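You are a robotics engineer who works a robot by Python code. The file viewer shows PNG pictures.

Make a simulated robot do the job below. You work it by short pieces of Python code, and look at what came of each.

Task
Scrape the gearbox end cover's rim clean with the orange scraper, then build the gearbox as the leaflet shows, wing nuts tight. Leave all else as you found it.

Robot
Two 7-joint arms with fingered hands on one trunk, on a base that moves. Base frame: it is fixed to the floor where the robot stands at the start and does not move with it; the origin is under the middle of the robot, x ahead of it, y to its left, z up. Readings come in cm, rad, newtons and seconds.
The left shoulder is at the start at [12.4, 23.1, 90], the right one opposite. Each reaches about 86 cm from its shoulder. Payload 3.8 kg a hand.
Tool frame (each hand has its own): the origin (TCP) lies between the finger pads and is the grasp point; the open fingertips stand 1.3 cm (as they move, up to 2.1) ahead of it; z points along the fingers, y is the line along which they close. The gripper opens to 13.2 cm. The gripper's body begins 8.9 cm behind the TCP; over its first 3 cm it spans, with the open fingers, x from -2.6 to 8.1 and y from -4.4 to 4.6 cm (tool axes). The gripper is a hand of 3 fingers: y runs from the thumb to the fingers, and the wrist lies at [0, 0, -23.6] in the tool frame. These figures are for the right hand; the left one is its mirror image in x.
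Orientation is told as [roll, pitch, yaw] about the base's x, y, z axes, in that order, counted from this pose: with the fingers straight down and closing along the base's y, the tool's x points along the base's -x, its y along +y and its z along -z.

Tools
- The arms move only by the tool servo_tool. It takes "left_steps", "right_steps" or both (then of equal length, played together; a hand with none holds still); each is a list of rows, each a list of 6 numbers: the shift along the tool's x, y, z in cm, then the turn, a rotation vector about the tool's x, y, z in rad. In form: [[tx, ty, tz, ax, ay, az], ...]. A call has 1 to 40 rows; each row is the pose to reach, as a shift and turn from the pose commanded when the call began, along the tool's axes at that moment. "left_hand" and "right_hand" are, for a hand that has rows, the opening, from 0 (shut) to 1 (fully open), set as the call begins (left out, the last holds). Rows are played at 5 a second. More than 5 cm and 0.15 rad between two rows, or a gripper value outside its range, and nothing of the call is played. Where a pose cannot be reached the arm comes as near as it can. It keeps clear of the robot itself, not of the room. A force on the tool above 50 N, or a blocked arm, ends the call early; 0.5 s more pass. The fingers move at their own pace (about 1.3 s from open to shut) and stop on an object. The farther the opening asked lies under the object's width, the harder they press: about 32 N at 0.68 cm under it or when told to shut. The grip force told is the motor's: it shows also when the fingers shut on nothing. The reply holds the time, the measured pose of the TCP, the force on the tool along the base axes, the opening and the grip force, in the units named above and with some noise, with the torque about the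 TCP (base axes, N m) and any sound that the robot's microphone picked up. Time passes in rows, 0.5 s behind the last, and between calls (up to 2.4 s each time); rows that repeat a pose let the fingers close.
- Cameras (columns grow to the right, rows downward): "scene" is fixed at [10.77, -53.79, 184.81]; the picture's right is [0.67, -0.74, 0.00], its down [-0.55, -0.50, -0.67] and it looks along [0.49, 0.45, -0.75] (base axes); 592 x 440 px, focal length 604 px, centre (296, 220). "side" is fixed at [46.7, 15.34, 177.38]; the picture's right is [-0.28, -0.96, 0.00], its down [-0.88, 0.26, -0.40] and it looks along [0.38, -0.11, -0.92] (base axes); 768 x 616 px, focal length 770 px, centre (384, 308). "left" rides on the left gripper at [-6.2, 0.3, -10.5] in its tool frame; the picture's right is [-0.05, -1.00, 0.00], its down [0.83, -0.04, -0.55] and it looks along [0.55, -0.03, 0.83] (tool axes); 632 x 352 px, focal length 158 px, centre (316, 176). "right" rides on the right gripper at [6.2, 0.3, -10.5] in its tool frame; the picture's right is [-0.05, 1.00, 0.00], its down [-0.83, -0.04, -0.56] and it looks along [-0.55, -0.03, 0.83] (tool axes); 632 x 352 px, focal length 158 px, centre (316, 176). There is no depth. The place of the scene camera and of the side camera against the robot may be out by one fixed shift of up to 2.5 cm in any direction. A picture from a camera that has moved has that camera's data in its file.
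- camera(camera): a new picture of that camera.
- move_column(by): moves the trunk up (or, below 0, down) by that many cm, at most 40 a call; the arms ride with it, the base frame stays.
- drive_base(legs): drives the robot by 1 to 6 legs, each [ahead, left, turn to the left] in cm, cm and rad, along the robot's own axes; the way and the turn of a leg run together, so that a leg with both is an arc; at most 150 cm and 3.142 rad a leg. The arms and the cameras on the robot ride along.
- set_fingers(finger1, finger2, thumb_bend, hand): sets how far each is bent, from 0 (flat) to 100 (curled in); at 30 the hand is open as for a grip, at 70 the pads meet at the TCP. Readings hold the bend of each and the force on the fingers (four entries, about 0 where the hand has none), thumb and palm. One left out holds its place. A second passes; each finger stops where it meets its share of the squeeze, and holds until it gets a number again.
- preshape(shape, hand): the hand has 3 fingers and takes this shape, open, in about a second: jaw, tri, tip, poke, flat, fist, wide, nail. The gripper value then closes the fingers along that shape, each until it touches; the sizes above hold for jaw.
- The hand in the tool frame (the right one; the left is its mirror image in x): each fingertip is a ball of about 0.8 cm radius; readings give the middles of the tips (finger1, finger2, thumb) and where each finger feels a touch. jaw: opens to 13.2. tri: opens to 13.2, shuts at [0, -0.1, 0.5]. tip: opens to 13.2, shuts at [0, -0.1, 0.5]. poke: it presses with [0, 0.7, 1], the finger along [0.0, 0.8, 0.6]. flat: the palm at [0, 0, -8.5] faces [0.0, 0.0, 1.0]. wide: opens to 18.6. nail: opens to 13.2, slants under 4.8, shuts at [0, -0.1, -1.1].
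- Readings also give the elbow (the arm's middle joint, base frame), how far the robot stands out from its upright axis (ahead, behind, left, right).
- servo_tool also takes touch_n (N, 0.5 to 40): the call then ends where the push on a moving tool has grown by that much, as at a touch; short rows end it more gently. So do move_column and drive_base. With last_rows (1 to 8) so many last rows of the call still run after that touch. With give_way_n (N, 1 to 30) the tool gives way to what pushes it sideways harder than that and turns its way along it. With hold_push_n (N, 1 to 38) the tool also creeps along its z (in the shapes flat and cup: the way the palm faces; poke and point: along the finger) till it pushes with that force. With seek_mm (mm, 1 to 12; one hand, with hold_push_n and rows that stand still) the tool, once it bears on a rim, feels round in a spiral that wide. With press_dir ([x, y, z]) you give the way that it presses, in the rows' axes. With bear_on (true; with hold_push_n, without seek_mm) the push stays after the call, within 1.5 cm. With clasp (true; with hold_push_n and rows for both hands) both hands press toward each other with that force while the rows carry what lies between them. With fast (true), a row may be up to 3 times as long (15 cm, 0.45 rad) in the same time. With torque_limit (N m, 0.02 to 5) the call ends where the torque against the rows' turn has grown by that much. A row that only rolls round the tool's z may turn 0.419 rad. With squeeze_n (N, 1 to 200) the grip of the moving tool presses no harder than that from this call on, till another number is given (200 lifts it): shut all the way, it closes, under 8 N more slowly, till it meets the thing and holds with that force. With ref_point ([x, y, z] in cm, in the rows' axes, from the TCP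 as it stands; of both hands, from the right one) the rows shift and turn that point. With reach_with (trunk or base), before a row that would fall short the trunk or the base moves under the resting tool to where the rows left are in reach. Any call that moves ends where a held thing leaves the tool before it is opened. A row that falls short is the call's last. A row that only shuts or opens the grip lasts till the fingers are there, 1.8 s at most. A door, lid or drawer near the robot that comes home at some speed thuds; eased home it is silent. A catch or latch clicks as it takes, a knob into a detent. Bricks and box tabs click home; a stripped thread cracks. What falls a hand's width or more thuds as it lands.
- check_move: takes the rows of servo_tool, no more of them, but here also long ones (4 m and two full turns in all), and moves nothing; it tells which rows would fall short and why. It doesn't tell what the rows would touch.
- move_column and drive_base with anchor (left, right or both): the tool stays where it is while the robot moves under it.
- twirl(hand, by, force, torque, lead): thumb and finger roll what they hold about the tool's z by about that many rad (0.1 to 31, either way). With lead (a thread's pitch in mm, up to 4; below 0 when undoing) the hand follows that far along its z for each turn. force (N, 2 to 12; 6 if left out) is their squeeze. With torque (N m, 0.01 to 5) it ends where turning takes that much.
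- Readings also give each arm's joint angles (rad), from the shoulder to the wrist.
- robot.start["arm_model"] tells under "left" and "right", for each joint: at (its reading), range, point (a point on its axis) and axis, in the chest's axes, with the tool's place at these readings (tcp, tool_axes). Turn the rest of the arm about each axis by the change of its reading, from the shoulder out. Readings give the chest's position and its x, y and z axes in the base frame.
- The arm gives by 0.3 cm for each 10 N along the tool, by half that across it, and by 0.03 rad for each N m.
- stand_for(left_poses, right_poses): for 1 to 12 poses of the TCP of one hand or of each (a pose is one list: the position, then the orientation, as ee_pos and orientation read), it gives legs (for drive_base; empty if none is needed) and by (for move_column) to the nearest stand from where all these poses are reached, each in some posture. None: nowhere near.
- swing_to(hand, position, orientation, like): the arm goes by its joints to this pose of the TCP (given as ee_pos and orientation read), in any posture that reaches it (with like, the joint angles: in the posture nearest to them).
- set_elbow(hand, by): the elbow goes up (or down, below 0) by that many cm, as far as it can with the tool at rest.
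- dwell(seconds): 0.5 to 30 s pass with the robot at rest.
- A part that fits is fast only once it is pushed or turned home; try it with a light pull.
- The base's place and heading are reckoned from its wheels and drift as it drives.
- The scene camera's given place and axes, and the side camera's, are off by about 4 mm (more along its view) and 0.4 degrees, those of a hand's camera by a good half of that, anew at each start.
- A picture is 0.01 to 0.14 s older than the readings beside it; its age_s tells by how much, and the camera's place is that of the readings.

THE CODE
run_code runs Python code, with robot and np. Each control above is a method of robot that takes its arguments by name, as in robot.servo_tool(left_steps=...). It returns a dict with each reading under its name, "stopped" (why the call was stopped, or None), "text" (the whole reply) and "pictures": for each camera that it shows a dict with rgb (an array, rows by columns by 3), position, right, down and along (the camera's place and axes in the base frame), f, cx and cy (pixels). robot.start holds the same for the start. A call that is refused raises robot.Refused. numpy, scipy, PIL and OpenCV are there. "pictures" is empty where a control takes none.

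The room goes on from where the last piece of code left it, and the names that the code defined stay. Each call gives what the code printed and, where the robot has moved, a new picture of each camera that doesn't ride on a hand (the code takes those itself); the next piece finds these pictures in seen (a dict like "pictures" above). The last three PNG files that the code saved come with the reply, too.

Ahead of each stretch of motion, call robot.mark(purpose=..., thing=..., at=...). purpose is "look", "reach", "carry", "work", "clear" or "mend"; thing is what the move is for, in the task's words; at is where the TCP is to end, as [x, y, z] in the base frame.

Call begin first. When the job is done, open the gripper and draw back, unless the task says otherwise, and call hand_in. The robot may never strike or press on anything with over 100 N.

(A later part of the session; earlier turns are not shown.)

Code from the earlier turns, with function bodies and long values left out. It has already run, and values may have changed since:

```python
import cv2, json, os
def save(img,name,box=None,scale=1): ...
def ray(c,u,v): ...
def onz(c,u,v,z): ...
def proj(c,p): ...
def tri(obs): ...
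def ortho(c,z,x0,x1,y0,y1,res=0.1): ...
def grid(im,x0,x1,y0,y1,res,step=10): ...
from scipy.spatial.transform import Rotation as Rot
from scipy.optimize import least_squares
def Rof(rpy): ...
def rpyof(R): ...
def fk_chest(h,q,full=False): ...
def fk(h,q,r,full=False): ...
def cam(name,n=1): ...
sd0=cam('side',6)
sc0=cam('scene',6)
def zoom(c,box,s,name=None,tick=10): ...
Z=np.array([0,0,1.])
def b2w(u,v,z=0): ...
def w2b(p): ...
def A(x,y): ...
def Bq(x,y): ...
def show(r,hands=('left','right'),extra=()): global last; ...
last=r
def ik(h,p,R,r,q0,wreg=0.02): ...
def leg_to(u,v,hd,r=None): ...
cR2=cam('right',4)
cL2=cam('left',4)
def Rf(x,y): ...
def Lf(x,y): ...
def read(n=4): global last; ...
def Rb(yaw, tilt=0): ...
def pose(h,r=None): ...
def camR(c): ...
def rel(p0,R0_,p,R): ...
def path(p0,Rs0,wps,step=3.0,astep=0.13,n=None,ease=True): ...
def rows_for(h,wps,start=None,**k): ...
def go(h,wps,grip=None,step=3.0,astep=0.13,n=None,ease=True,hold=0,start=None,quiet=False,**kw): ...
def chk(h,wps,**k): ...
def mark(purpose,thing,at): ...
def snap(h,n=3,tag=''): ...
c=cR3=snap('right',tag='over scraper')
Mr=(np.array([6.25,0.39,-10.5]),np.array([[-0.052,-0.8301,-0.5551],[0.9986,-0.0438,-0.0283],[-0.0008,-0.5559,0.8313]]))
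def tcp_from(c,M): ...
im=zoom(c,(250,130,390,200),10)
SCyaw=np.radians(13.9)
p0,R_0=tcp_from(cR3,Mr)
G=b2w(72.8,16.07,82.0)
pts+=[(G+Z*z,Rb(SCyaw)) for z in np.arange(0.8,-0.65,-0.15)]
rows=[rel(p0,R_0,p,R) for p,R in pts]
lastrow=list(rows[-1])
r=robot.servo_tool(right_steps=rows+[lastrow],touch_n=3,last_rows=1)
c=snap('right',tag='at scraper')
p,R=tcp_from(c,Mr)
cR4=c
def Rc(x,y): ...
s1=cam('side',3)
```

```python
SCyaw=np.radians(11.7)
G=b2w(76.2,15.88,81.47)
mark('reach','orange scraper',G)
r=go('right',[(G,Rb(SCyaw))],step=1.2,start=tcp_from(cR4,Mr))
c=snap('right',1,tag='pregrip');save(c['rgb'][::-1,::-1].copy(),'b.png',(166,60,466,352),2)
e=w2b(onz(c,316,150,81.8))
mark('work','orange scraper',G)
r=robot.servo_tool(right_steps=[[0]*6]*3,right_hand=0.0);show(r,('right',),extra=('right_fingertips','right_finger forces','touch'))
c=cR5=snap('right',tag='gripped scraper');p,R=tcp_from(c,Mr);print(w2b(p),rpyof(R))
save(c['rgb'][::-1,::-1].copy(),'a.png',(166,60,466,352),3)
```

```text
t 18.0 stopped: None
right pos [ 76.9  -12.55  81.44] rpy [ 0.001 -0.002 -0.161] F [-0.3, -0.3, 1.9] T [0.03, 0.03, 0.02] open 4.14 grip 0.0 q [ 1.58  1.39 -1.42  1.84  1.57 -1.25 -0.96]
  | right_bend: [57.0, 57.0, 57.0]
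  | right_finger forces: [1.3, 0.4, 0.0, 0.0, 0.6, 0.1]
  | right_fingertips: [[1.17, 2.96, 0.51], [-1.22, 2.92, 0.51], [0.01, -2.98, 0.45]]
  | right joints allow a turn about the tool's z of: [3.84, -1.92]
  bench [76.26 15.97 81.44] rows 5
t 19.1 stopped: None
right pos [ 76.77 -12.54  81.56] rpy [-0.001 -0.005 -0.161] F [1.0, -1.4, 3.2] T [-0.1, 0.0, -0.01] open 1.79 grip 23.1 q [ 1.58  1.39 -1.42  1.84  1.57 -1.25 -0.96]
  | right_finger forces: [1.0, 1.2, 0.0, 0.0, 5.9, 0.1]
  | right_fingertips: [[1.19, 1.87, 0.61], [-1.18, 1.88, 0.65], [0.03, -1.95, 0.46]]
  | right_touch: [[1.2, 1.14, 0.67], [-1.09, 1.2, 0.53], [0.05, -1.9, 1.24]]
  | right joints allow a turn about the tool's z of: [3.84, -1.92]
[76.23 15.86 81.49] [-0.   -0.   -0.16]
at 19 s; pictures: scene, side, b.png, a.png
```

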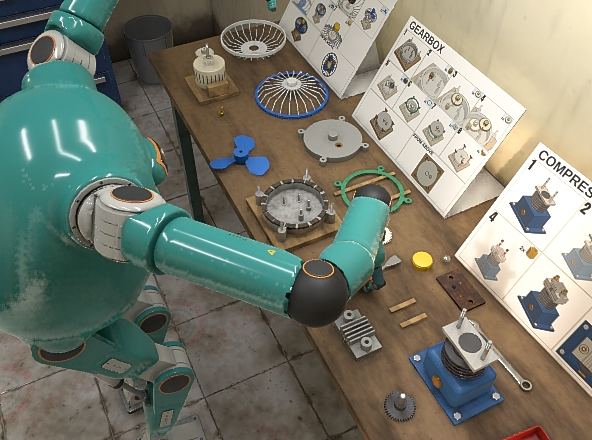

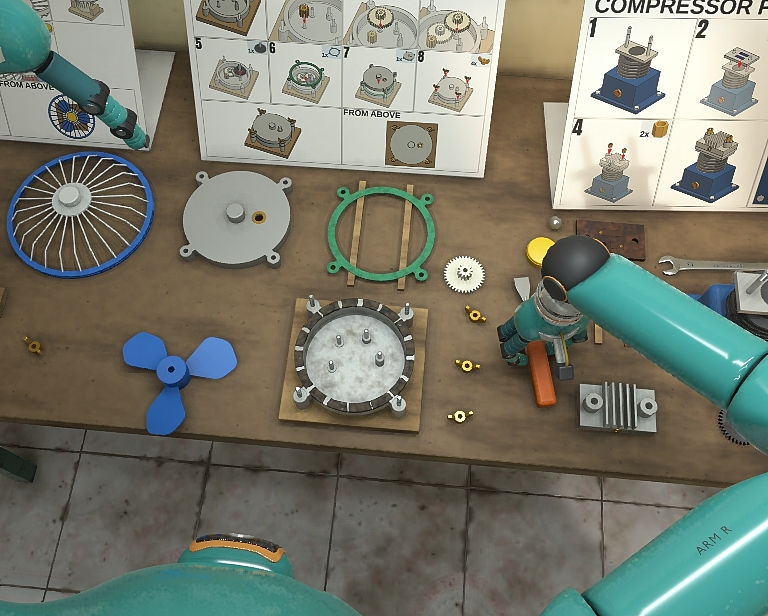

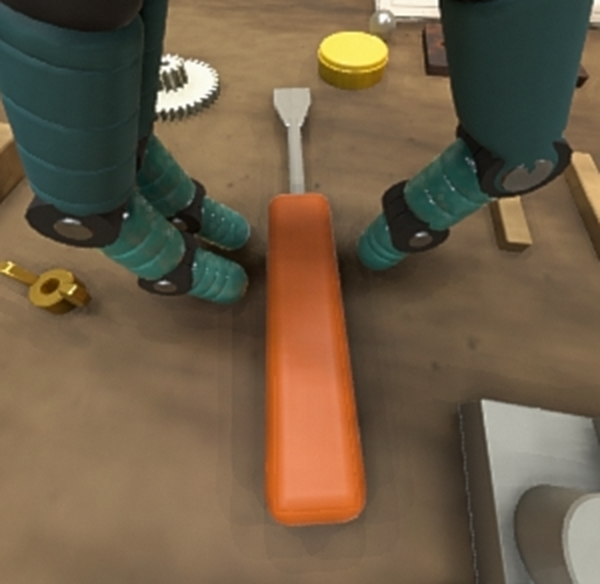

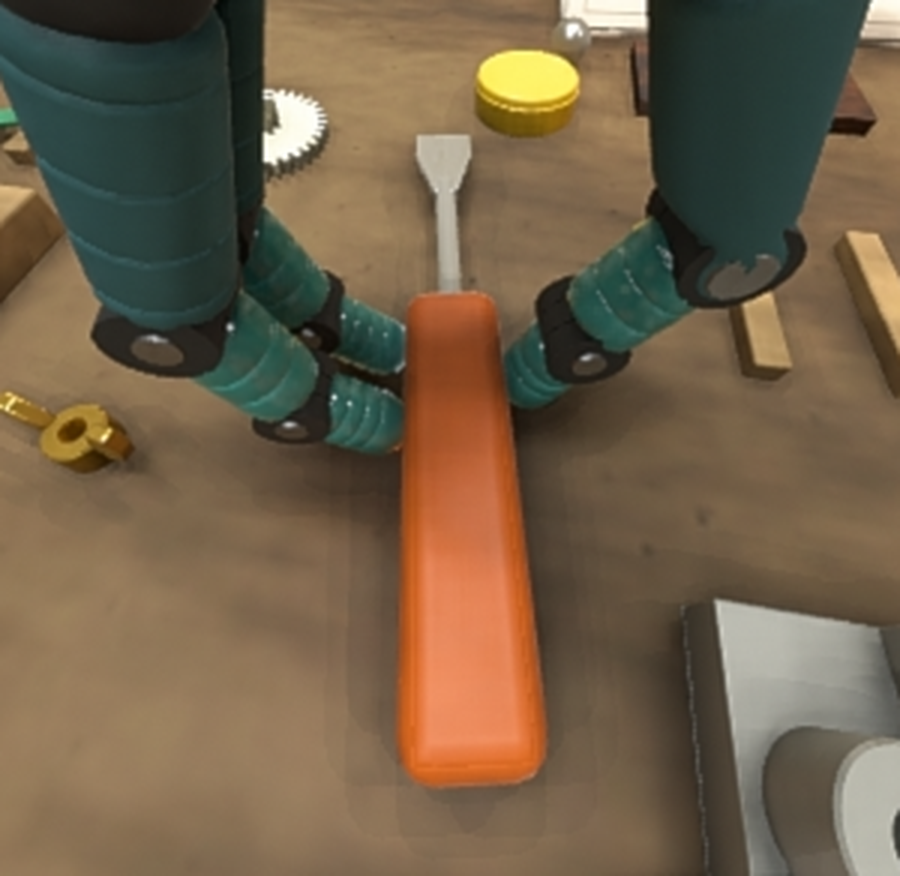

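```python
TABLE=80.17
p,R=tcp_from(cR5,Mr)
tl=R.T@(onz(cR5,*Rc(416,135),TABLE+0.92)-p);tr=R.T@(onz(cR5,*Rc(471,135),TABLE+0.92)-p);print(tl,tr)
tipT=(tl+tr)/2
SC_GRASP=(p.copy(),R.copy())
OFF=np.array([1.45,1.7,-0.53]);HC=np.array([71.33,37.68,85.4])+OFF
TILT=0.66
def tip_pose(ang,side,rad=6.9,z=0,tilt=TILT,skew=0):
    # ang: place on the rim in bench axes (pi = near side); side +1 anticlockwise
    tip=b2w(HC[0]+rad*np.cos(ang),HC[1]+rad*np.sin(ang),HC[2]+z)
    R=Rb(ang+side*np.pi/2-side*skew,tilt)
    return tip-R@tipT,R
tip0=p+R@tipT
pe,Re=tip_pose(np.pi,-1,z=3.2)
Rm=Rb(np.radians(50),0.33)
wps=[(p+Z*0.6,R),(p+Z*7,Rb(np.radians(16),0.04)),(b2w(79,29,92)-Rm@tipT,Rm),(pe,Re)]
pp=path(p,R,wps,step=2.5)
for a,b in pp: print(w2b(a),w2b(a+b@tipT))
chk('right',wps,step=2.5)
```

```text
[-11.31   0.84   0.44] [-11.2   -1.35   0.44]
[76.23 15.86 82.34] [87.3  17.95 81.92]
[76.23 15.86 84.26] [87.25 18.18 83.7 ]
[76.23 15.86 86.8 ] [87.17 18.48 86.05]
[76.22 15.87 88.89] [87.   18.98 87.87]
[75.86 16.31 90.86] [86.16 20.57 89.23]
[75.1  17.23 92.8 ] [84.77 22.56 90.54]
[74.11 18.45 94.46] [83.   24.75 91.58]
[73.05 19.8  95.62] [81.03 26.96 92.14]
[72.06 21.11 96.07] [79.01 28.99 92.  ]
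[71.13 22.4  96.06] [77.07 30.79 91.45]
[70.15 23.82 96.04] [75.02 32.57 90.88]
[69.11 25.35 95.98] [72.88 34.31 90.28]
[68.03 26.99 95.86] [70.67 36.   89.63]
[66.91 28.73 95.66] [68.41 37.64 88.92]
[66.04 30.1  95.44] [66.69 38.84 88.35]
[65.63 30.76 95.32] [65.88 39.38 88.07]
every row is in reach
right fingertips at the last pose, as now bent (base frame): [[70.2, 4.4, 95.6], [70.9, 6.2, 94.1], [74.2, 4.0, 94.9]]
at 19 s; pictures: scene, side
```

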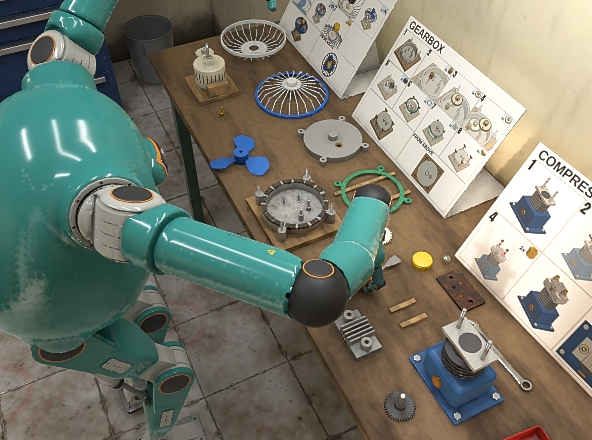

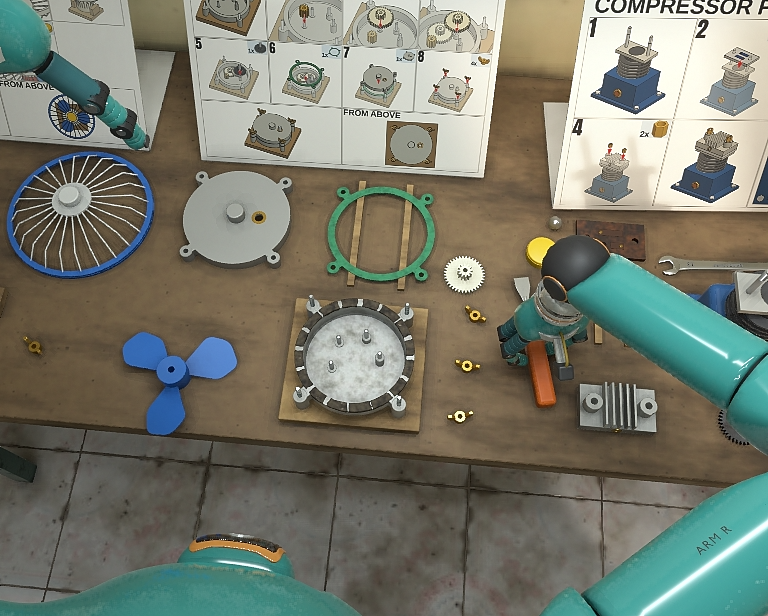

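```python
mark('carry','orange scraper',pe)
r=go('right',wps,step=2.5,start=(p,R));print(r.get('right_touch'))
c=cR6=snap('right',tag='over rim');p,R=tcp_from(c,Mr);print(w2b(p),rpyof(R),w2b(pe),rpyof(Re))
save(c['rgb'][::-1,::-1].copy(),'a.png',(166,0,466,300),4)
```

```text
t 22.8 stopped: None
right pos [72.53  4.95 95.46] rpy [0.005 0.65  1.208] F [0.3, 0.2, -0.9] T [0.04, -0.01, -0.03] open 2.13 grip 31.7 q [ 2.33  0.77 -1.8   2.05  1.89 -1.75 -1.53]
  | right_bend: [64.0, 64.0, 64.0]
  | right_finger forces: [14.6, 14.7, 0.0, 0.0, 29.5, 0.1]
  | right_fingertips: [[1.25, 1.79, 0.53], [-1.15, 1.8, 0.47], [0.0, -1.68, 0.26]]
  | right joints allow a turn about the tool's z of: [4.887, -1.396]
  bench [65.89 30.73 95.46] rows 16
[[1.21, 1.28, 0.51], [-1.03, 1.29, 0.49], [-0.05, -1.29, 0.31]]
[65.79 30.87 95.37] [0.01 0.65 1.21] [65.63 30.76 95.32] [-0.    0.66  1.2 ]
at 23 s; pictures: scene, side, a.png
```

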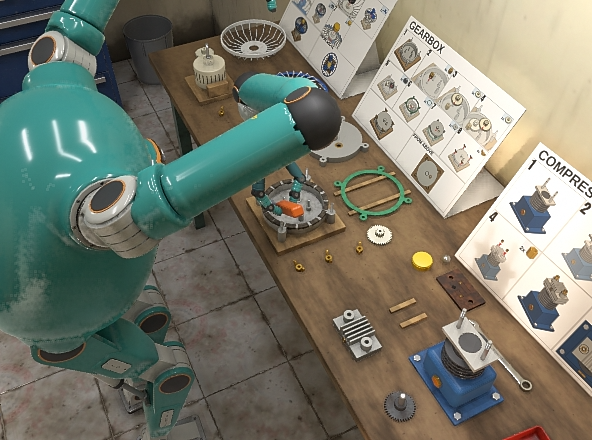

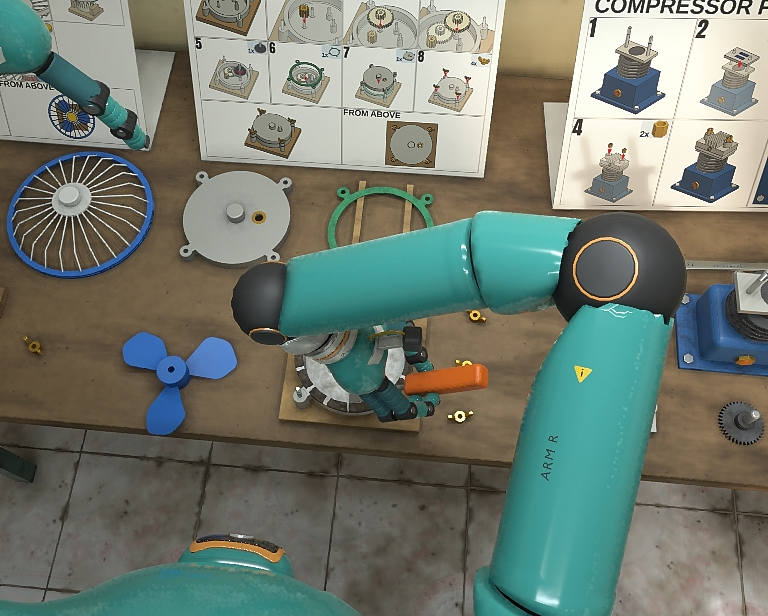

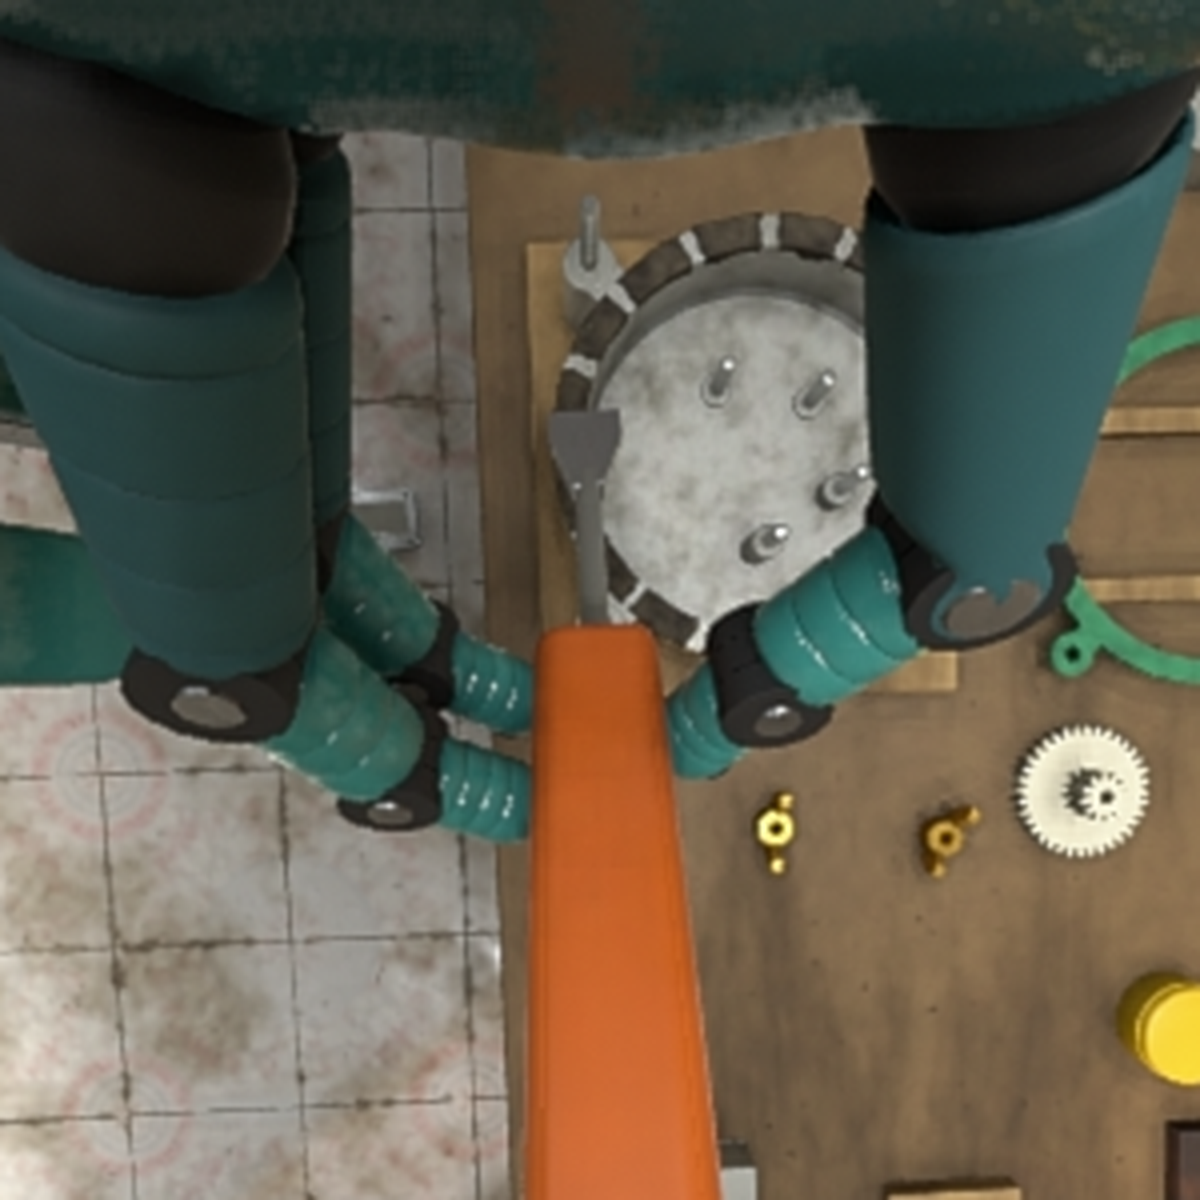

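```python
def flipc(c):
    d=dict(c);d['rgb']=c['rgb'][::-1,::-1].copy();d['right']=-np.array(c['right']);d['down']=-np.array(c['down']);d['cx']=632-c['cx'];d['cy']=352-c['cy'];return d
zoom(flipc(cR6),(290,40,460,230),7,'a.png');zoom(flipc(cR3),(0,85,300,290),5,'b.png');zoom(flipc(cR2),(225,145,365,255),10,'c.png')
```

```text
at 23 s; pictures: a.png, b.png, c.png
```

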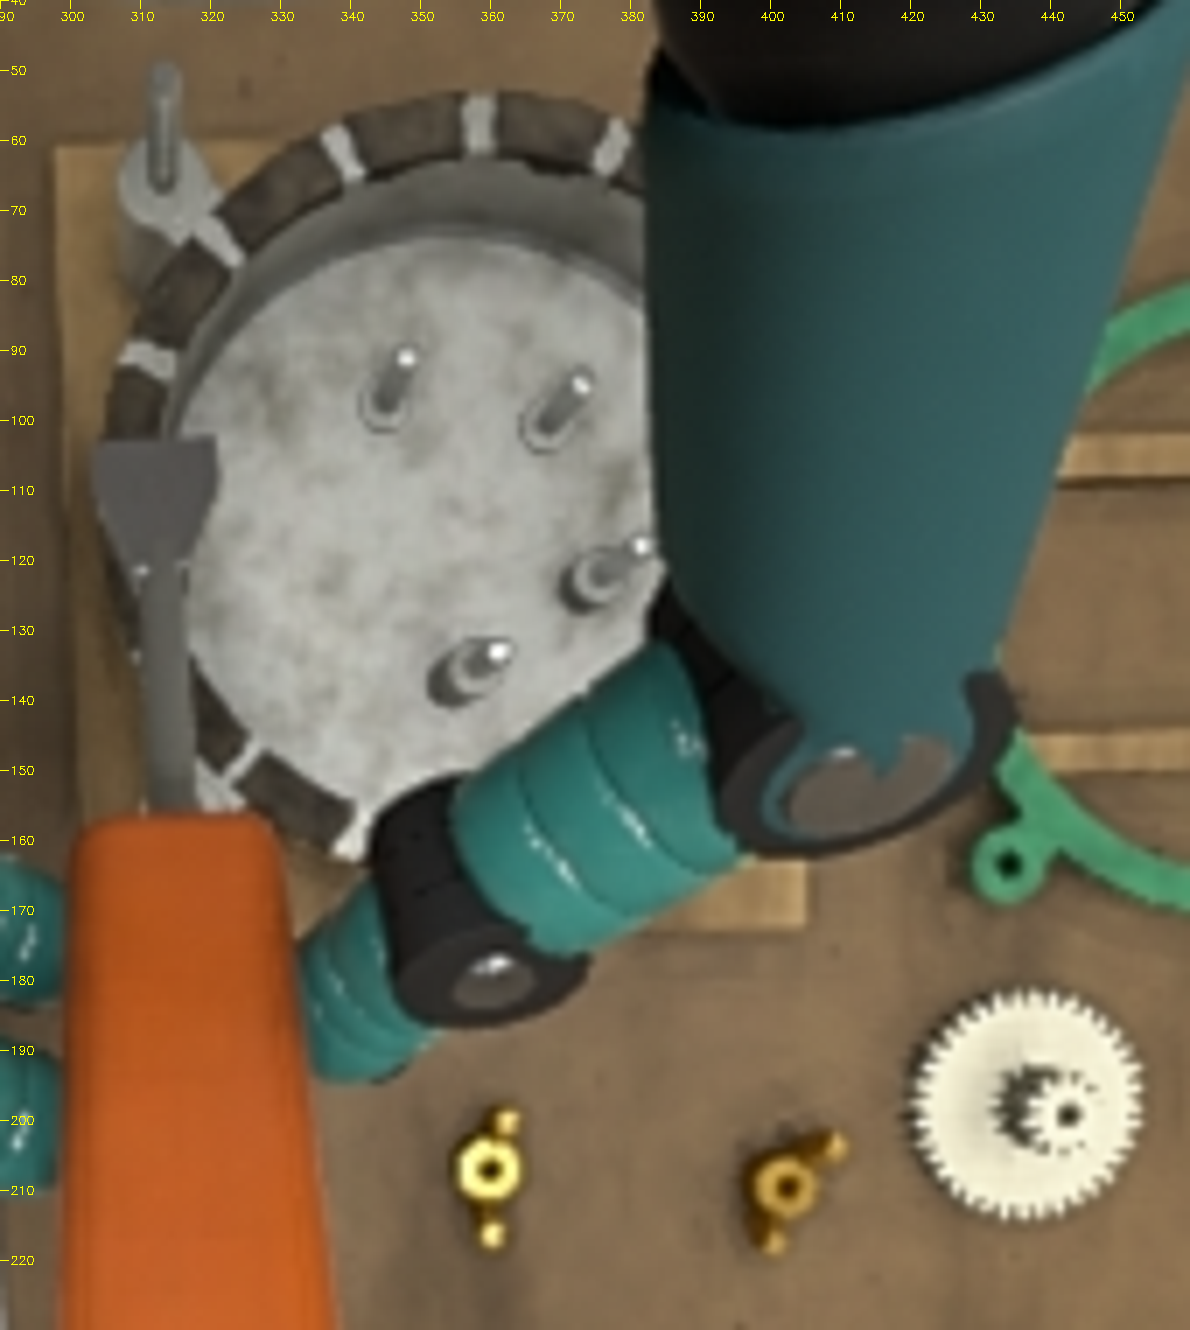

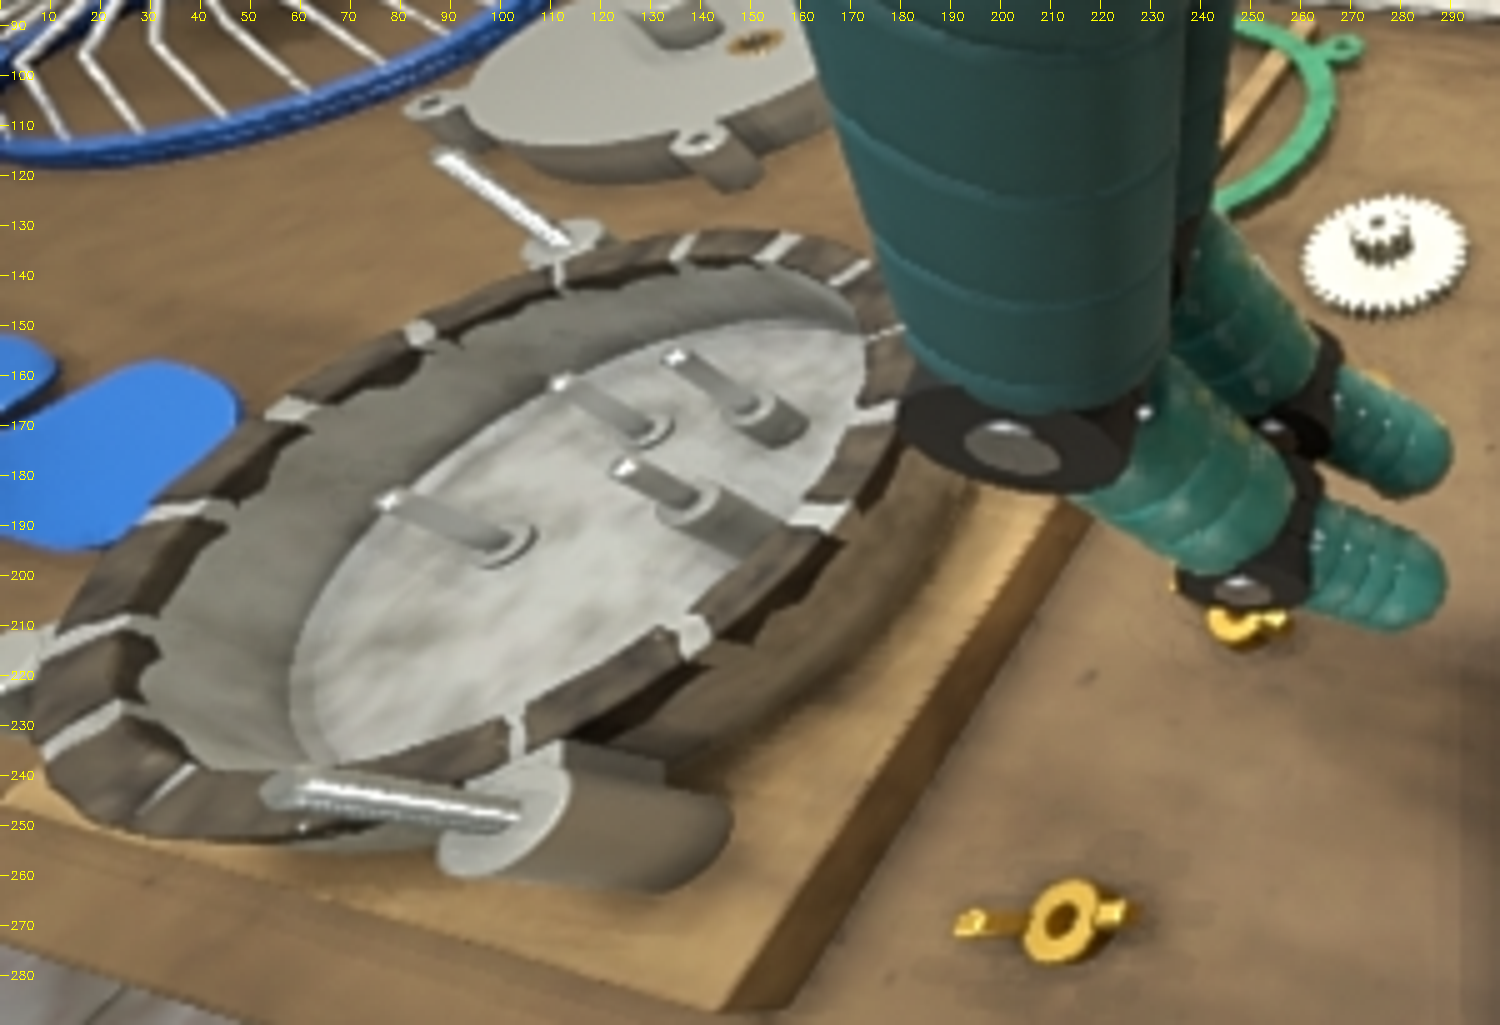

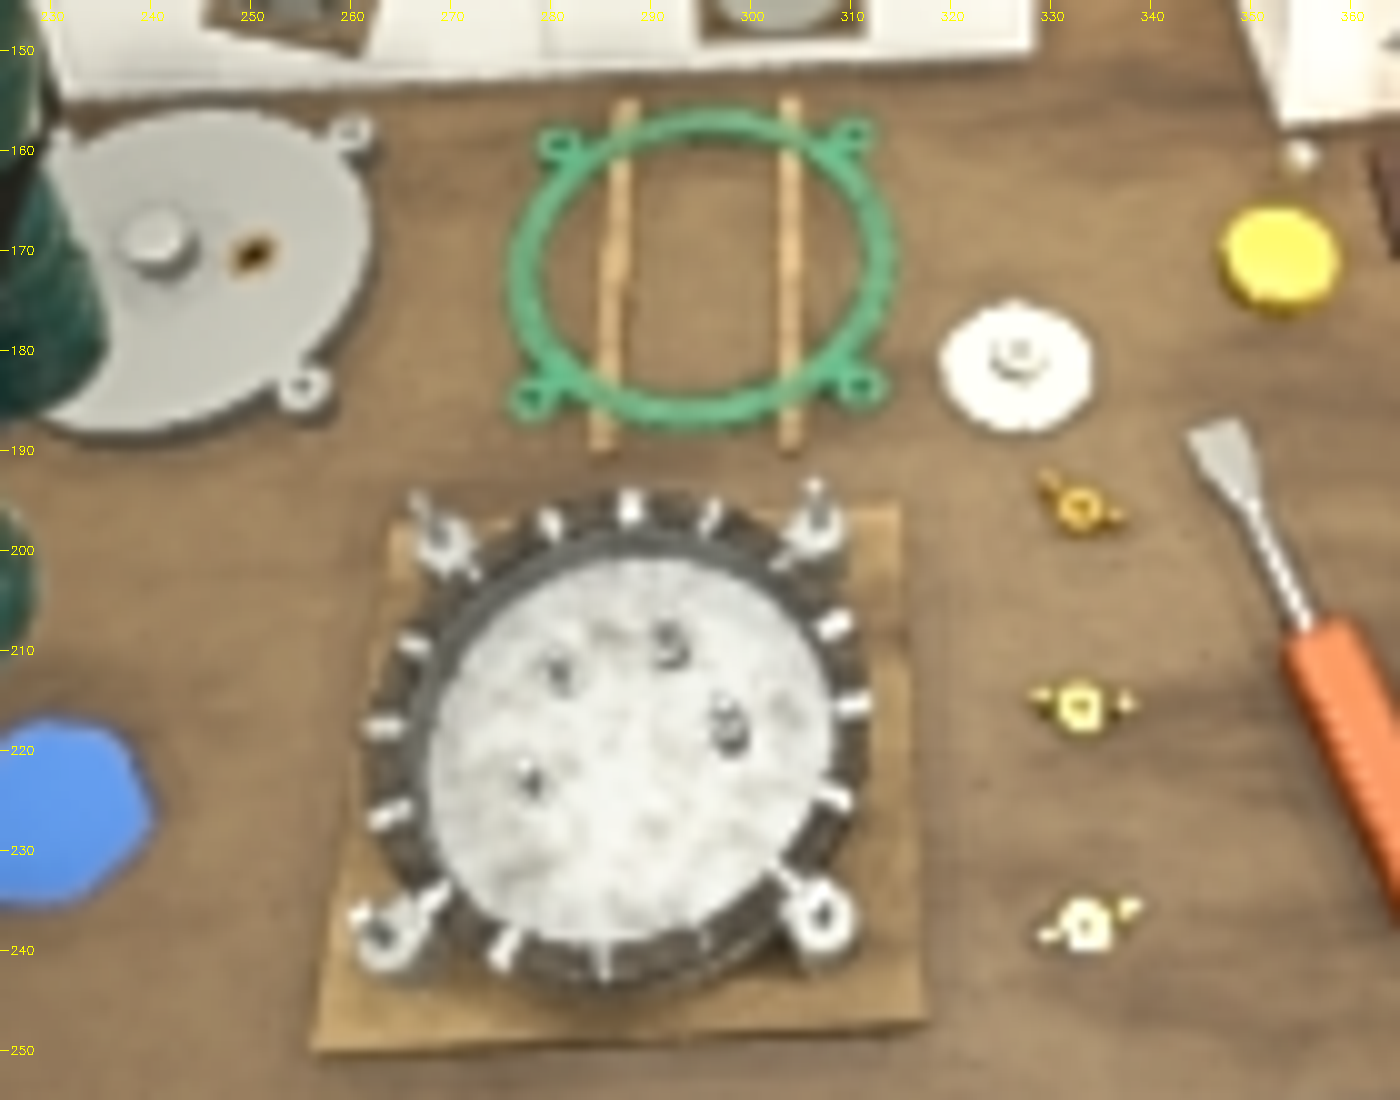

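```python
OBS=[]  # (camera dict, group, name, u, v, sigma)
def add(c,grp,box,s,pts,flip=False,sig=0.35):
    for k,(x,y) in pts.items():
        u,v=box[0]+x/s,box[1]+y/s
        if flip: u,v=632-u,352-v
        OBS.append((c,grp,k,u,v,sig))
add(cR6,'right',(290,40),7,{'studNL':(166,72),'lugNL':(165,184),'pin1':(406,358),'pin2':(582,385),'pin3':(642,546),'pin4':(498,652),'sh1':(386,402),'sh2':(547,421),'sh3':(603,572),'sh4':(468,668),'gapL':(479,126),'bdNL':(56,147),'bdFR':(805,930),'wing2':(491,1169),'wing3':(787,1187),'gearW':(1067,1114),'gkNR':(1009,864)},True)
add(cR3,'right',(0,85),5,{'studFL':(442,157),'lugFL':(565,242),'studNR':(280,793),'lugNR':(505,816),'pin1':(386,502),'pin2':(560,384),'pin3':(675,357),'pin4':(625,468),'sh1':(497,540),'sh2':(645,426),'sh3':(748,407),'sh4':(688,500),'gapR':(820,517),'gapF':(777,247),'bdNR':(719,1011),'wing1':(1061,921),'gearW':(1378,222),'gkFR':(1343,46),'covh':(754,42),'cvNR':(699,139),'cvNL':(432,103)},True,0.5)
add(cR2,'right',(225,145),10,{'gapF':(630,507),'gapL':(381,727),'gapR':(851,705),'gapN':(604,960),'bdNL':(313,1050),'bdNR':(929,1022),'bdFR':(900,505),'wing1':(1084,925),'wing2':(1081,706),'wing3':(1080,509),'gearW':(1020,349),'gkNR':(860,386),'gkNL':(534,398),'gkFL':(561,145),'gkFR':(853,135),'covh':(254,254),'cvNR':(303,386),'cvFR':(352,133),'studFR':(815,485),'studNL':(358,915)},True,0.35)
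add(sd0,'side',(275,285),8,{'studFL':(288,92),'studFR':(1060,155),'studNL':(180,828),'studNR':(994,900),'lugFL':(304,165),'lugFR':(1056,226),'lugNL':(201,884),'lugNR':(991,955),'pin1':(448,617),'pin2':(508,415),'pin3':(731,367),'pin4':(838,545),'sh1':(456,664),'sh2':(516,462),'sh3':(732,418),'sh4':(838,577),'bdFR':(1226,194),'bdNR':(1153,1165),'bdNL':(26,1070),'gapR':(1080,581),'gapL':(192,505),'gapF':(682,141),'gapN':(584,975)})
add(sc0,'scene',(240,165),8,{'studFL':(537,33),'studFR':(741,309),'studNL':(148,170),'studNR':(334,462),'lugFL':(535,101),'lugFR':(733,378),'lugNL':(152,229),'lugNR':(335,522),'pin1':(355,261),'pin2':(475,236),'pin3':(550,285),'pin4':(487,358),'sh1':(353,316),'sh2':(473,286),'sh3':(548,334),'sh4':(487,395),'bdFR':(848,491),'bdNR':(305,700),'bdNL':(46,270),'gapR':(553,468),'gapL':(333,140),'gapF':(657,221),'gapN':(212,379),'wing1':(473,813),'wing2':(709,739),'wing3':(957,667),'gearW':(1121,527),'gkNR':(986,416),'gkNL':(781,145),'gkFL':(1129,26)})
add(sd0,'side',(260,160),4,{'wing1':(800,1026),'wing2':(829,824),'wing3':(860,621),'gearW':(820,440),'gkFL':(332,127),'gkFR':(669,155),'gkNL':(292,429),'gkNR':(645,458),'cvFR':(102,89),'cvNR':(54,389)})
add(cL2,'left',(0,0),3,{'gearW':(1390,174),'wing1':(1287,397),'wing2':(1322,333),'wing3':(1365,254),'covh':(1075,58),'cvNR':(1093,157),'cvNL':(953,149),'gkNL':(1185,171),'gkNR':(1314,180),'bdNL':(1086,410),'bdFR':(1306,249)},False,0.6)
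CAL={g:np.zeros(6) for g in('right','left','side','scene')}
def corr(c,g,x=None):
    x=CAL[g] if x is None else x
    Rc=camR(c);d=dict(c);d['position']=np.array(c['position'])+Rc@x[:3];R2=Rc@Rot.from_rotvec(x[3:]).as_matrix()
    d['right'],d['down'],d['along']=R2.T;return d
PTS={}
def BA(extra=None,verbose=True):
    names=sorted({o[2] for o in OBS});gs=list(CAL)
    for n in names:
        if n not in PTS:
            ob=[(corr(o[0],o[1]),o[3],o[4]) for o in OBS if o[2]==n]
            PTS[n]=tri(ob)[0] if len(ob)>1 else onz(*ob[0],82)
    pri={'right':[.25]*3+[.005]*3,'left':[.25]*3+[.005]*3,'side':[3]*3+[.02]*3,'scene':[3]*3+[.02]*3}
    def un(x): return {g:x[6*i:6*i+6] for i,g in enumerate(gs)},{n:x[6*len(gs)+3*i:6*len(gs)+3*i+3] for i,n in enumerate(names)}
    def f(x):
        C,Q=un(x);cc={};out=[]
        for c,g,n,u,v,s in OBS:
            if id(c) not in cc: cc[id(c)]=corr(c,g,C[g])
            out+=list((proj(cc[id(c)],Q[n])-[u,v])/s)
        for g in gs: out+=list(C[g]/np.array(pri[g]))
        if extra: out+=list(extra(C,Q))
        return np.array(out)
    x0=np.r_[np.concatenate([CAL[g] for g in gs]),np.concatenate([PTS[n] for n in names])]
    s=least_squares(f,x0,loss='soft_l1',f_scale=1.5,x_scale='jac');C,Q=un(s.x)
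    cov=np.linalg.pinv(s.jac.T@s.jac);sg=np.sqrt(np.diag(cov));Cs,Qs=un(sg)
    CAL.update(C);PTS.update(Q)
    if verbose:
        for g in gs: print(g,np.array2string(C[g],precision=4),np.array2string(Cs[g],precision=3))
        for n in names: print(n,w2b(Q[n]),Qs[n])
        res=s.fun[:2*len(OBS)].reshape(-1,2);print('rms',res.std())
        for o,e in zip(OBS,res):
            if np.abs(e).max()>2.5: print('  big',o[1],o[0].get('tag'),o[2],e*o[5])
BA()
```

```text
right [ 0.0487 -0.3079  0.3599 -0.0002 -0.0022  0.0005] [0.104 0.09  0.239 0.002 0.002 0.003]
left [-0.2296  0.1888  0.02   -0.0025 -0.0047  0.0023] [0.237 0.236 0.21  0.004 0.003 0.004]
side [-1.7865  0.1299  1.0712  0.0084  0.0021 -0.0011] [0.519 0.398 0.335 0.004 0.005 0.004]
scene [-0.3406 -1.7582  1.1476 -0.0043  0.0041 -0.0028] [0.687 0.792 0.465 0.006 0.005 0.003]
bdFR [80.68 30.3  81.71] [0.1  0.12 0.26]
bdNL [63.95 48.3  81.62] [0.11 0.13 0.25]
bdNR [63.85 30.43 81.67] [0.07 0.12 0.24]
covh [92.84 55.1  81.74] [0.16 0.17 0.27]
cvFR [99.21 52.26 81.39] [0.54 0.17 0.74]
cvNL [86.75 64.55 81.57] [0.19 0.2  0.28]
cvNR [86.72 52.2  81.65] [0.12 0.15 0.25]
gapF [79.37 39.31 84.98] [0.09 0.13 0.24]
gapL [72.41 46.44 84.88] [0.11 0.13 0.27]
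gapN [65.24 39.43 85.04] [0.1  0.12 0.28]
gapR [72.33 32.3  84.88] [0.07 0.12 0.23]
gearW [86.89 25.64 81.85] [0.09 0.12 0.24]
gkFL [98.7  43.81 80.75] [0.2  0.16 0.33]
gkFR [98.51 31.5  80.87] [0.14 0.15 0.27]
gkNL [86.18 43.83 81.05] [0.13 0.14 0.29]
gkNR [86.14 31.6  80.97] [0.11 0.13 0.26]
lugFL [78.51 45.4  84.83] [0.1  0.13 0.24]
lugFR [78.41 33.12 84.9 ] [0.1  0.12 0.27]
lugNL [66.22 45.49 84.87] [0.1  0.13 0.26]
lugNR [66.11 33.24 84.96] [0.07 0.12 0.23]
pin1 [70.93 42.18 84.66] [0.09 0.12 0.24]
pin2 [74.5  41.62 84.52] [0.08 0.12 0.24]
pin3 [75.27 38.13 85.4 ] [0.08 0.12 0.23]
pin4 [72.28 36.14 85.72] [0.07 0.12 0.23]
sh1 [70.95 42.2  82.56] [0.09 0.12 0.24]
sh2 [74.54 41.64 82.48] [0.09 0.12 0.24]
sh3 [75.26 38.15 83.42] [0.08 0.12 0.24]
sh4 [72.25 36.12 84.31] [0.08 0.12 0.23]
studFL [78.51 45.43 87.58] [0.09 0.13 0.24]
studFR [78.46 33.13 87.65] [0.1  0.12 0.27]
studNL [66.21 45.56 87.66] [0.1  0.13 0.26]
studNR [66.03 33.21 87.7 ] [0.07 0.12 0.23]
wing1 [66.35 25.36 81.04] [0.07 0.11 0.24]
wing2 [73.28 24.72 81.07] [0.08 0.11 0.25]
wing3 [80.62 23.94 81.01] [0.09 0.12 0.25]
rms 0.5750975047177347
  big right over rim sh4 [-0.99  0.09]
  big scene None studNL [ 0.01 -0.88]
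at 23 s; pictures: none, as the robot has not moved
```

```python
HC=np.mean([w2b(PTS['lug'+k]) for k in('FL','FR','NL','NR')],0);print(HC)
p5,R5=tcp_from(cR5,Mr);c5=corr(cR5,'right')
tl=R5.T@(onz(c5,*Rc(416,135),TABLE+0.92)-p5);tr=R5.T@(onz(c5,*Rc(471,135),TABLE+0.92)-p5);print(tl,tr)
def tool_ray(c,u,v,M=None,g='right'):
    p,R=tcp_from(c,M or Mr);o,d=ray(corr(c,g),u,v);return R.T@(o-p),R.T@d
def on_tool_plane(c,u,v,axis,val,M=None,g='right'):
    o,d=tool_ray(c,u,v,M,g);return o+d*(val-o[axis])/d[axis]
def F6(x,y): return 632-(290+x/7),352-(40+y/7)
a=on_tool_plane(cR6,*F6(93,440),0,tl[0]);b=on_tool_plane(cR6,*F6(217,436),0,tr[0]);print(a,b)
tipT=(a+b)/2
p,R=tcp_from(cR6,Mr);print('tip now',w2b(p+R@tipT))
pa,Ra=tip_pose(np.pi+0.02,-1,z=0)
pts=[tip_pose(np.pi-t,-1) for t in np.linspace(0,np.pi,24)]
print(robot.check_move(right_steps=[rel(p,R,*x) for x in pts])['text'])
pts=[tip_pose(np.pi+t,1) for t in np.linspace(0,np.pi,24)]
print(robot.check_move(right_steps=[rel(p,R,*tip_pose(np.pi-t,-1,z=3)) for t in np.linspace(0,np.pi,8)]+[rel(p,R,*x) for x in pts])['text'])
```

```text
[72.31 39.31 84.89]
[-10.5    0.83   0.44] [-10.4   -1.27   0.44]
[-10.5    0.97   0.17] [-10.4   -1.03   0.1 ]
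tip now [65.76 39.1  88.92]
right hand would fall short: row 24 (row 24: joint 5, 6 at its end (1 is at the shoulder); short by 1.2 cm and 4.695 rad; another posture of the arm reaches the last pose; with reach_with the robot looks for a place from which the rows are in reach)
right fingertips at the last pose, as now bent (base frame): [[93.0, 16.1, 91.8], [92.4, 14.4, 90.3], [89.4, 16.4, 91.2]]
right hand would fall short: row 8 (row 8: joint 5, 6 at its end (1 is at the shoulder); short by 3.6 cm and 4.346 rad; another posture of the arm reaches the last pose; with reach_with the robot looks for a place from which the rows are in reach)
right fingertips at the last pose, as now bent (base frame): [[82.8, -0.1, 91.8], [83.5, 1.7, 90.3], [86.4, -0.4, 91.2]]
at 23 s; pictures: scene, side
```

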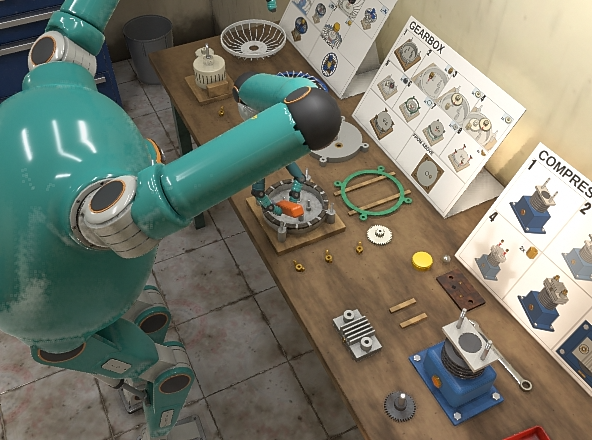

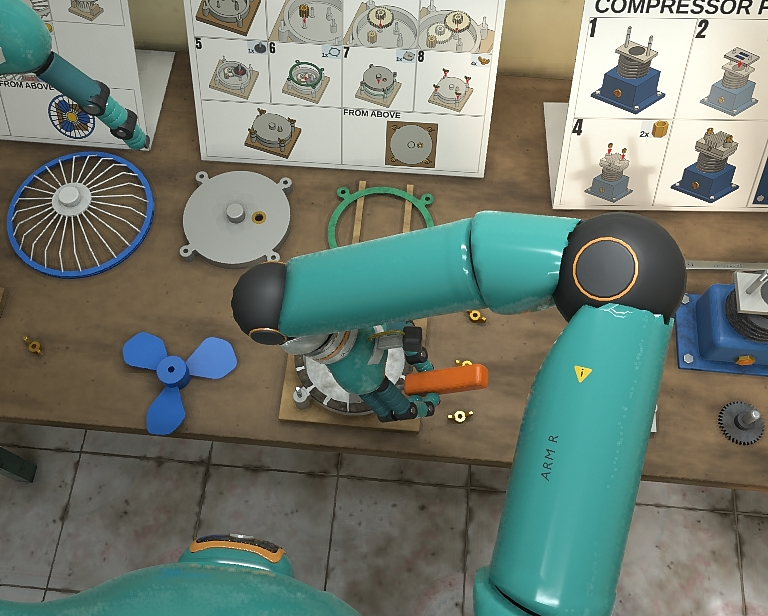

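```python
A0=np.pi+0.0
pts=[tip_pose(A0,-1,6.95,z) for z in (3.2,2.2,1.3,0.8,0.55,0.35,0.2,0.05,-0.1,-0.25,-0.4,-0.55,-0.7,-0.85)]
mark('reach','end cover rim',pts[7][0])
r=robot.servo_tool(right_steps=[rel(p,R,*x) for x in pts],touch_n=2.5);show(r,('right',))
c=cR7=snap('right',tag='touch rim');p,R=tcp_from(c,Mr);print('tip',w2b(p+R@tipT))
zoom(flipc(c),(260,20,420,180),6,'a.png')
```

```text
t 26.5 stopped: None
right pos [72.09  5.53 90.59] rpy [0.004 0.656 1.203] F [-0.4, 0.1, 1.4] T [0.15, -0.08, 0.03] open 2.14 grip 32.0 q [ 2.25  0.7  -1.85  2.05  1.82 -1.68 -1.46]
  | right joints allow a turn about the tool's z of: [4.887, -1.571]
tip [65.16 39.43 84.24]
at 27 s; pictures: scene, side, a.png
```

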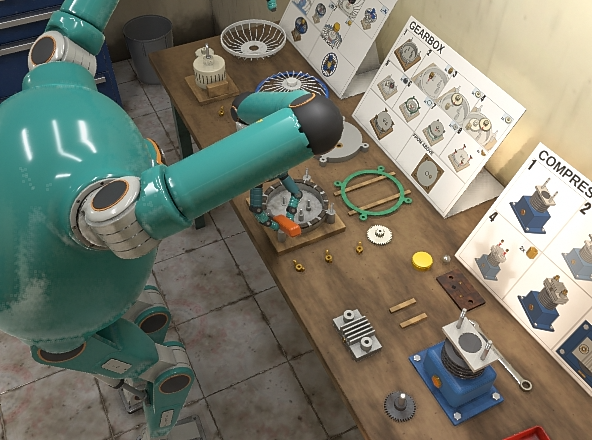

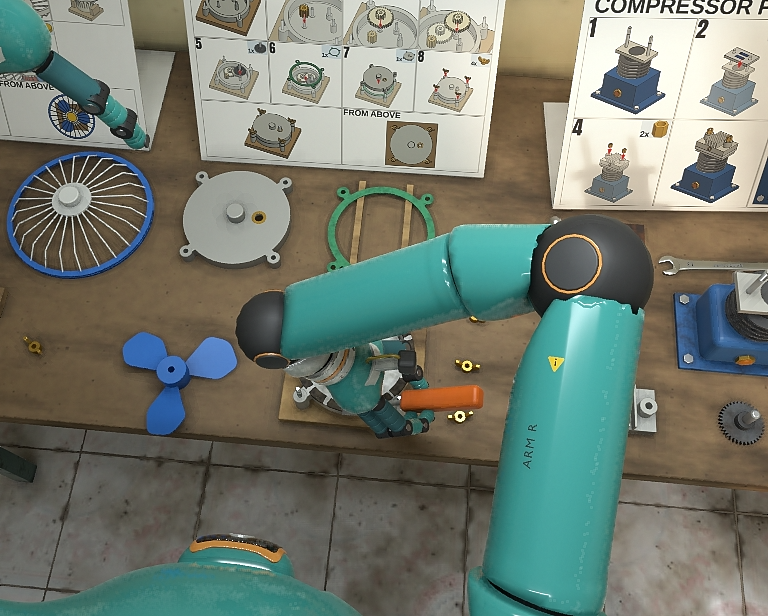

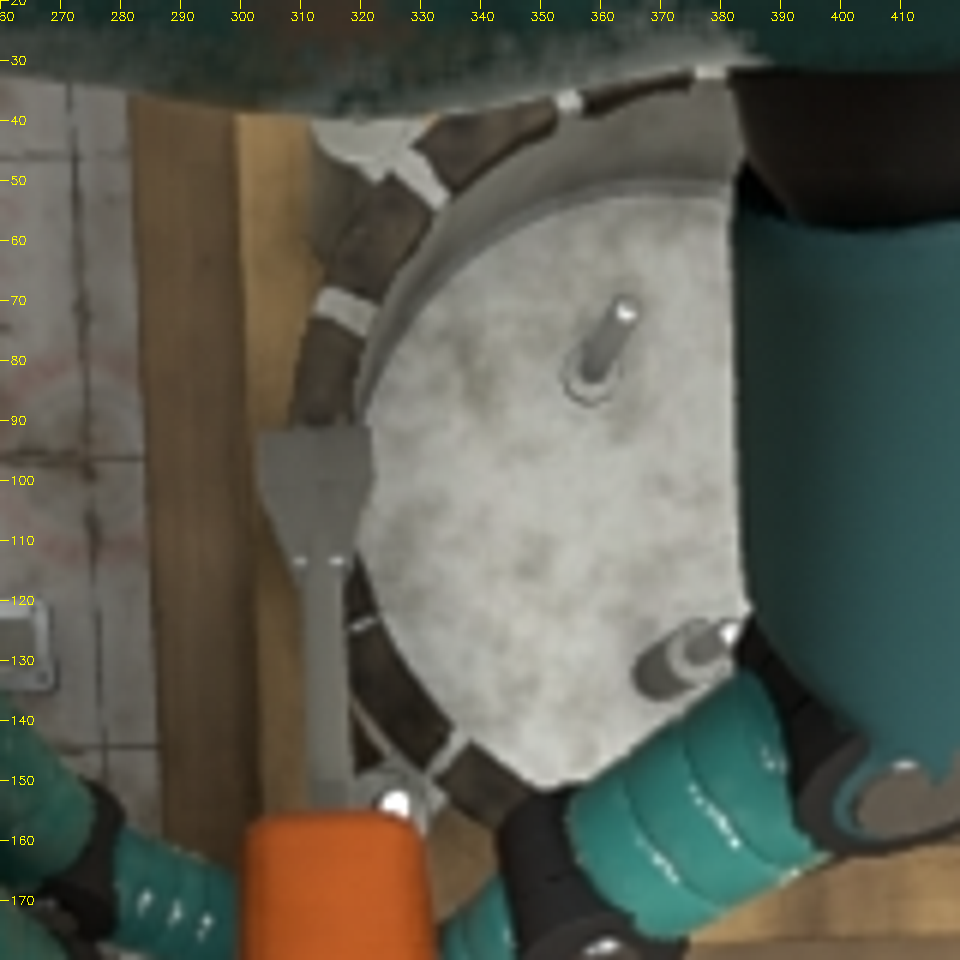

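```python
print(last['text'])
def blade(c,l,r_,L=10.45):
    out=[]
    for (u,v) in (l,r_):
        o,d=tool_ray(c,632-u,352-v)
        ts=np.linspace(10,30,2001);q=o+ts[:,None]*d;k=np.argmin(np.abs(np.hypot(q[:,0],q[:,2]-0.4)-L)+(q[:,0]>0)*9);out.append(q[k])
    return out
a,b=blade(cR7,(260+257/6,20+432/6),(260+371/6,20+426/6));print(a,b)
p,R=tcp_from(cR7,Mr);print(w2b(p+R@a),w2b(p+R@b))
```

```text
time: 26.5
left_ee_pos: [93.94, 32.72, 123.7]
left_orientation: [-0.003, -0.004, -0.368]
left_contact_force: [0.2, 0.7, 0.0]
left_torque: [0.01, 0.01, 0.02]
left_opening: 13.17
left_finger_force: 0.1
left_shape: jaw
left_bend: [30.0, 30.0, 30.0]
left_finger forces: [0.1, 0.1, 0.0, 0.0, 0.0, 0.1]
left_fingertips: [[-1.09, 7.34, 0.47], [1.18, 7.38, 0.46], [0.0, -7.49, 0.42]]
left_joint angles: [2.517, 1.075, -1.401, 1.314, -1.03, 2.009, -0.661]
left_elbow: [83.71, 57.17, 133.3]
right_ee_pos: [72.09, 5.53, 90.59]
right_orientation: [0.004, 0.656, 1.203]
right_contact_force: [-0.4, 0.1, 1.4]
right_torque: [0.15, -0.08, 0.03]
right_opening: 2.14
right_finger_force: 32.0
right_shape: jaw
right_bend: [64.0, 65.0, 64.0]
right_finger forces: [13.7, 17.3, 0.0, 0.1, 31.2, 0.0]
right_fingertips: [[1.25, 1.79, 0.53], [-1.23, 1.77, 0.33], [0.0, -1.68, 0.26]]
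right_touch: [[1.2, 1.33, 0.53], [-1.08, 1.32, 0.34], [-0.01, -1.21, 0.29]]
right_joint angles: [2.246, 0.7, -1.85, 2.051, 1.817, -1.679, -1.459]
right_elbow: [68.53, -5.81, 124.24]
right joints allow a turn about the tool's z of: [4.887, -1.571]
trunk travel left (down, up): [-41.9, 6.3]
robot x, y, heading: [43.36, 33.45, -0.368]
stands out: [56.3, 28.0, 43.5, 34.5]
chest position: [45.69, 32.8, 112.18]
chest axes: [[0.8705, -0.3366, -0.3592], [0.3607, 0.9327, 0.0], [0.335, -0.1296, 0.9333]]
[-10.34   0.93  -1.14] [-10.33  -1.07  -1.2 ]
[64.21 40.13 85.32] [66.21 40.15 85.37]
at 27 s; pictures: none, as the robot has not moved
```

```python
tipT=(a+b)/2
tip=w2b(p+R@tipT);ang0=np.arctan2(tip[1]-HC[1],tip[0]-HC[0]);z0=tip[2]-HC[2];print(ang0,z0)
N=10
pts=[tip_pose(ang0-0.72*t,-1,7.1-0.2*min(1,2*t),z0,tilt=0.66+0.14*min(1,1.5*t)) for t in np.arange(1,N+1)/N]
mark('work','end cover rim',pts[-1][0])
r=robot.servo_tool(right_steps=[rel(p,R,*x) for x in pts],hold_push_n=3,press_dir=[float(x) for x in R.T@(-Z)]);show(r,('right',),extra=('right_fingertips','right_finger forces'))
c=cR8=snap('right',tag='stroke1');p,R=tcp_from(c,Mr);print('tip',w2b(p+R@tipT))
zoom(flipc(c),(260,20,420,180),6,'a.png')
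```

```text
3.0259563553788076 0.45618099214553354
Traceback (most recent call last):
  File "code28", line 7, in <module>
    r=robot.servo_tool(right_steps=[rel(p,R,*x) for x in pts],hold_push_n=3,press_dir=[float(x) for x in R.T@(-Z)]);show(r,('right',),extra=('right_fingertips','right_finger forces'))
Refused: row 1 steps farther than a row can; nothing moved
at 27 s; pictures: scene, side
```

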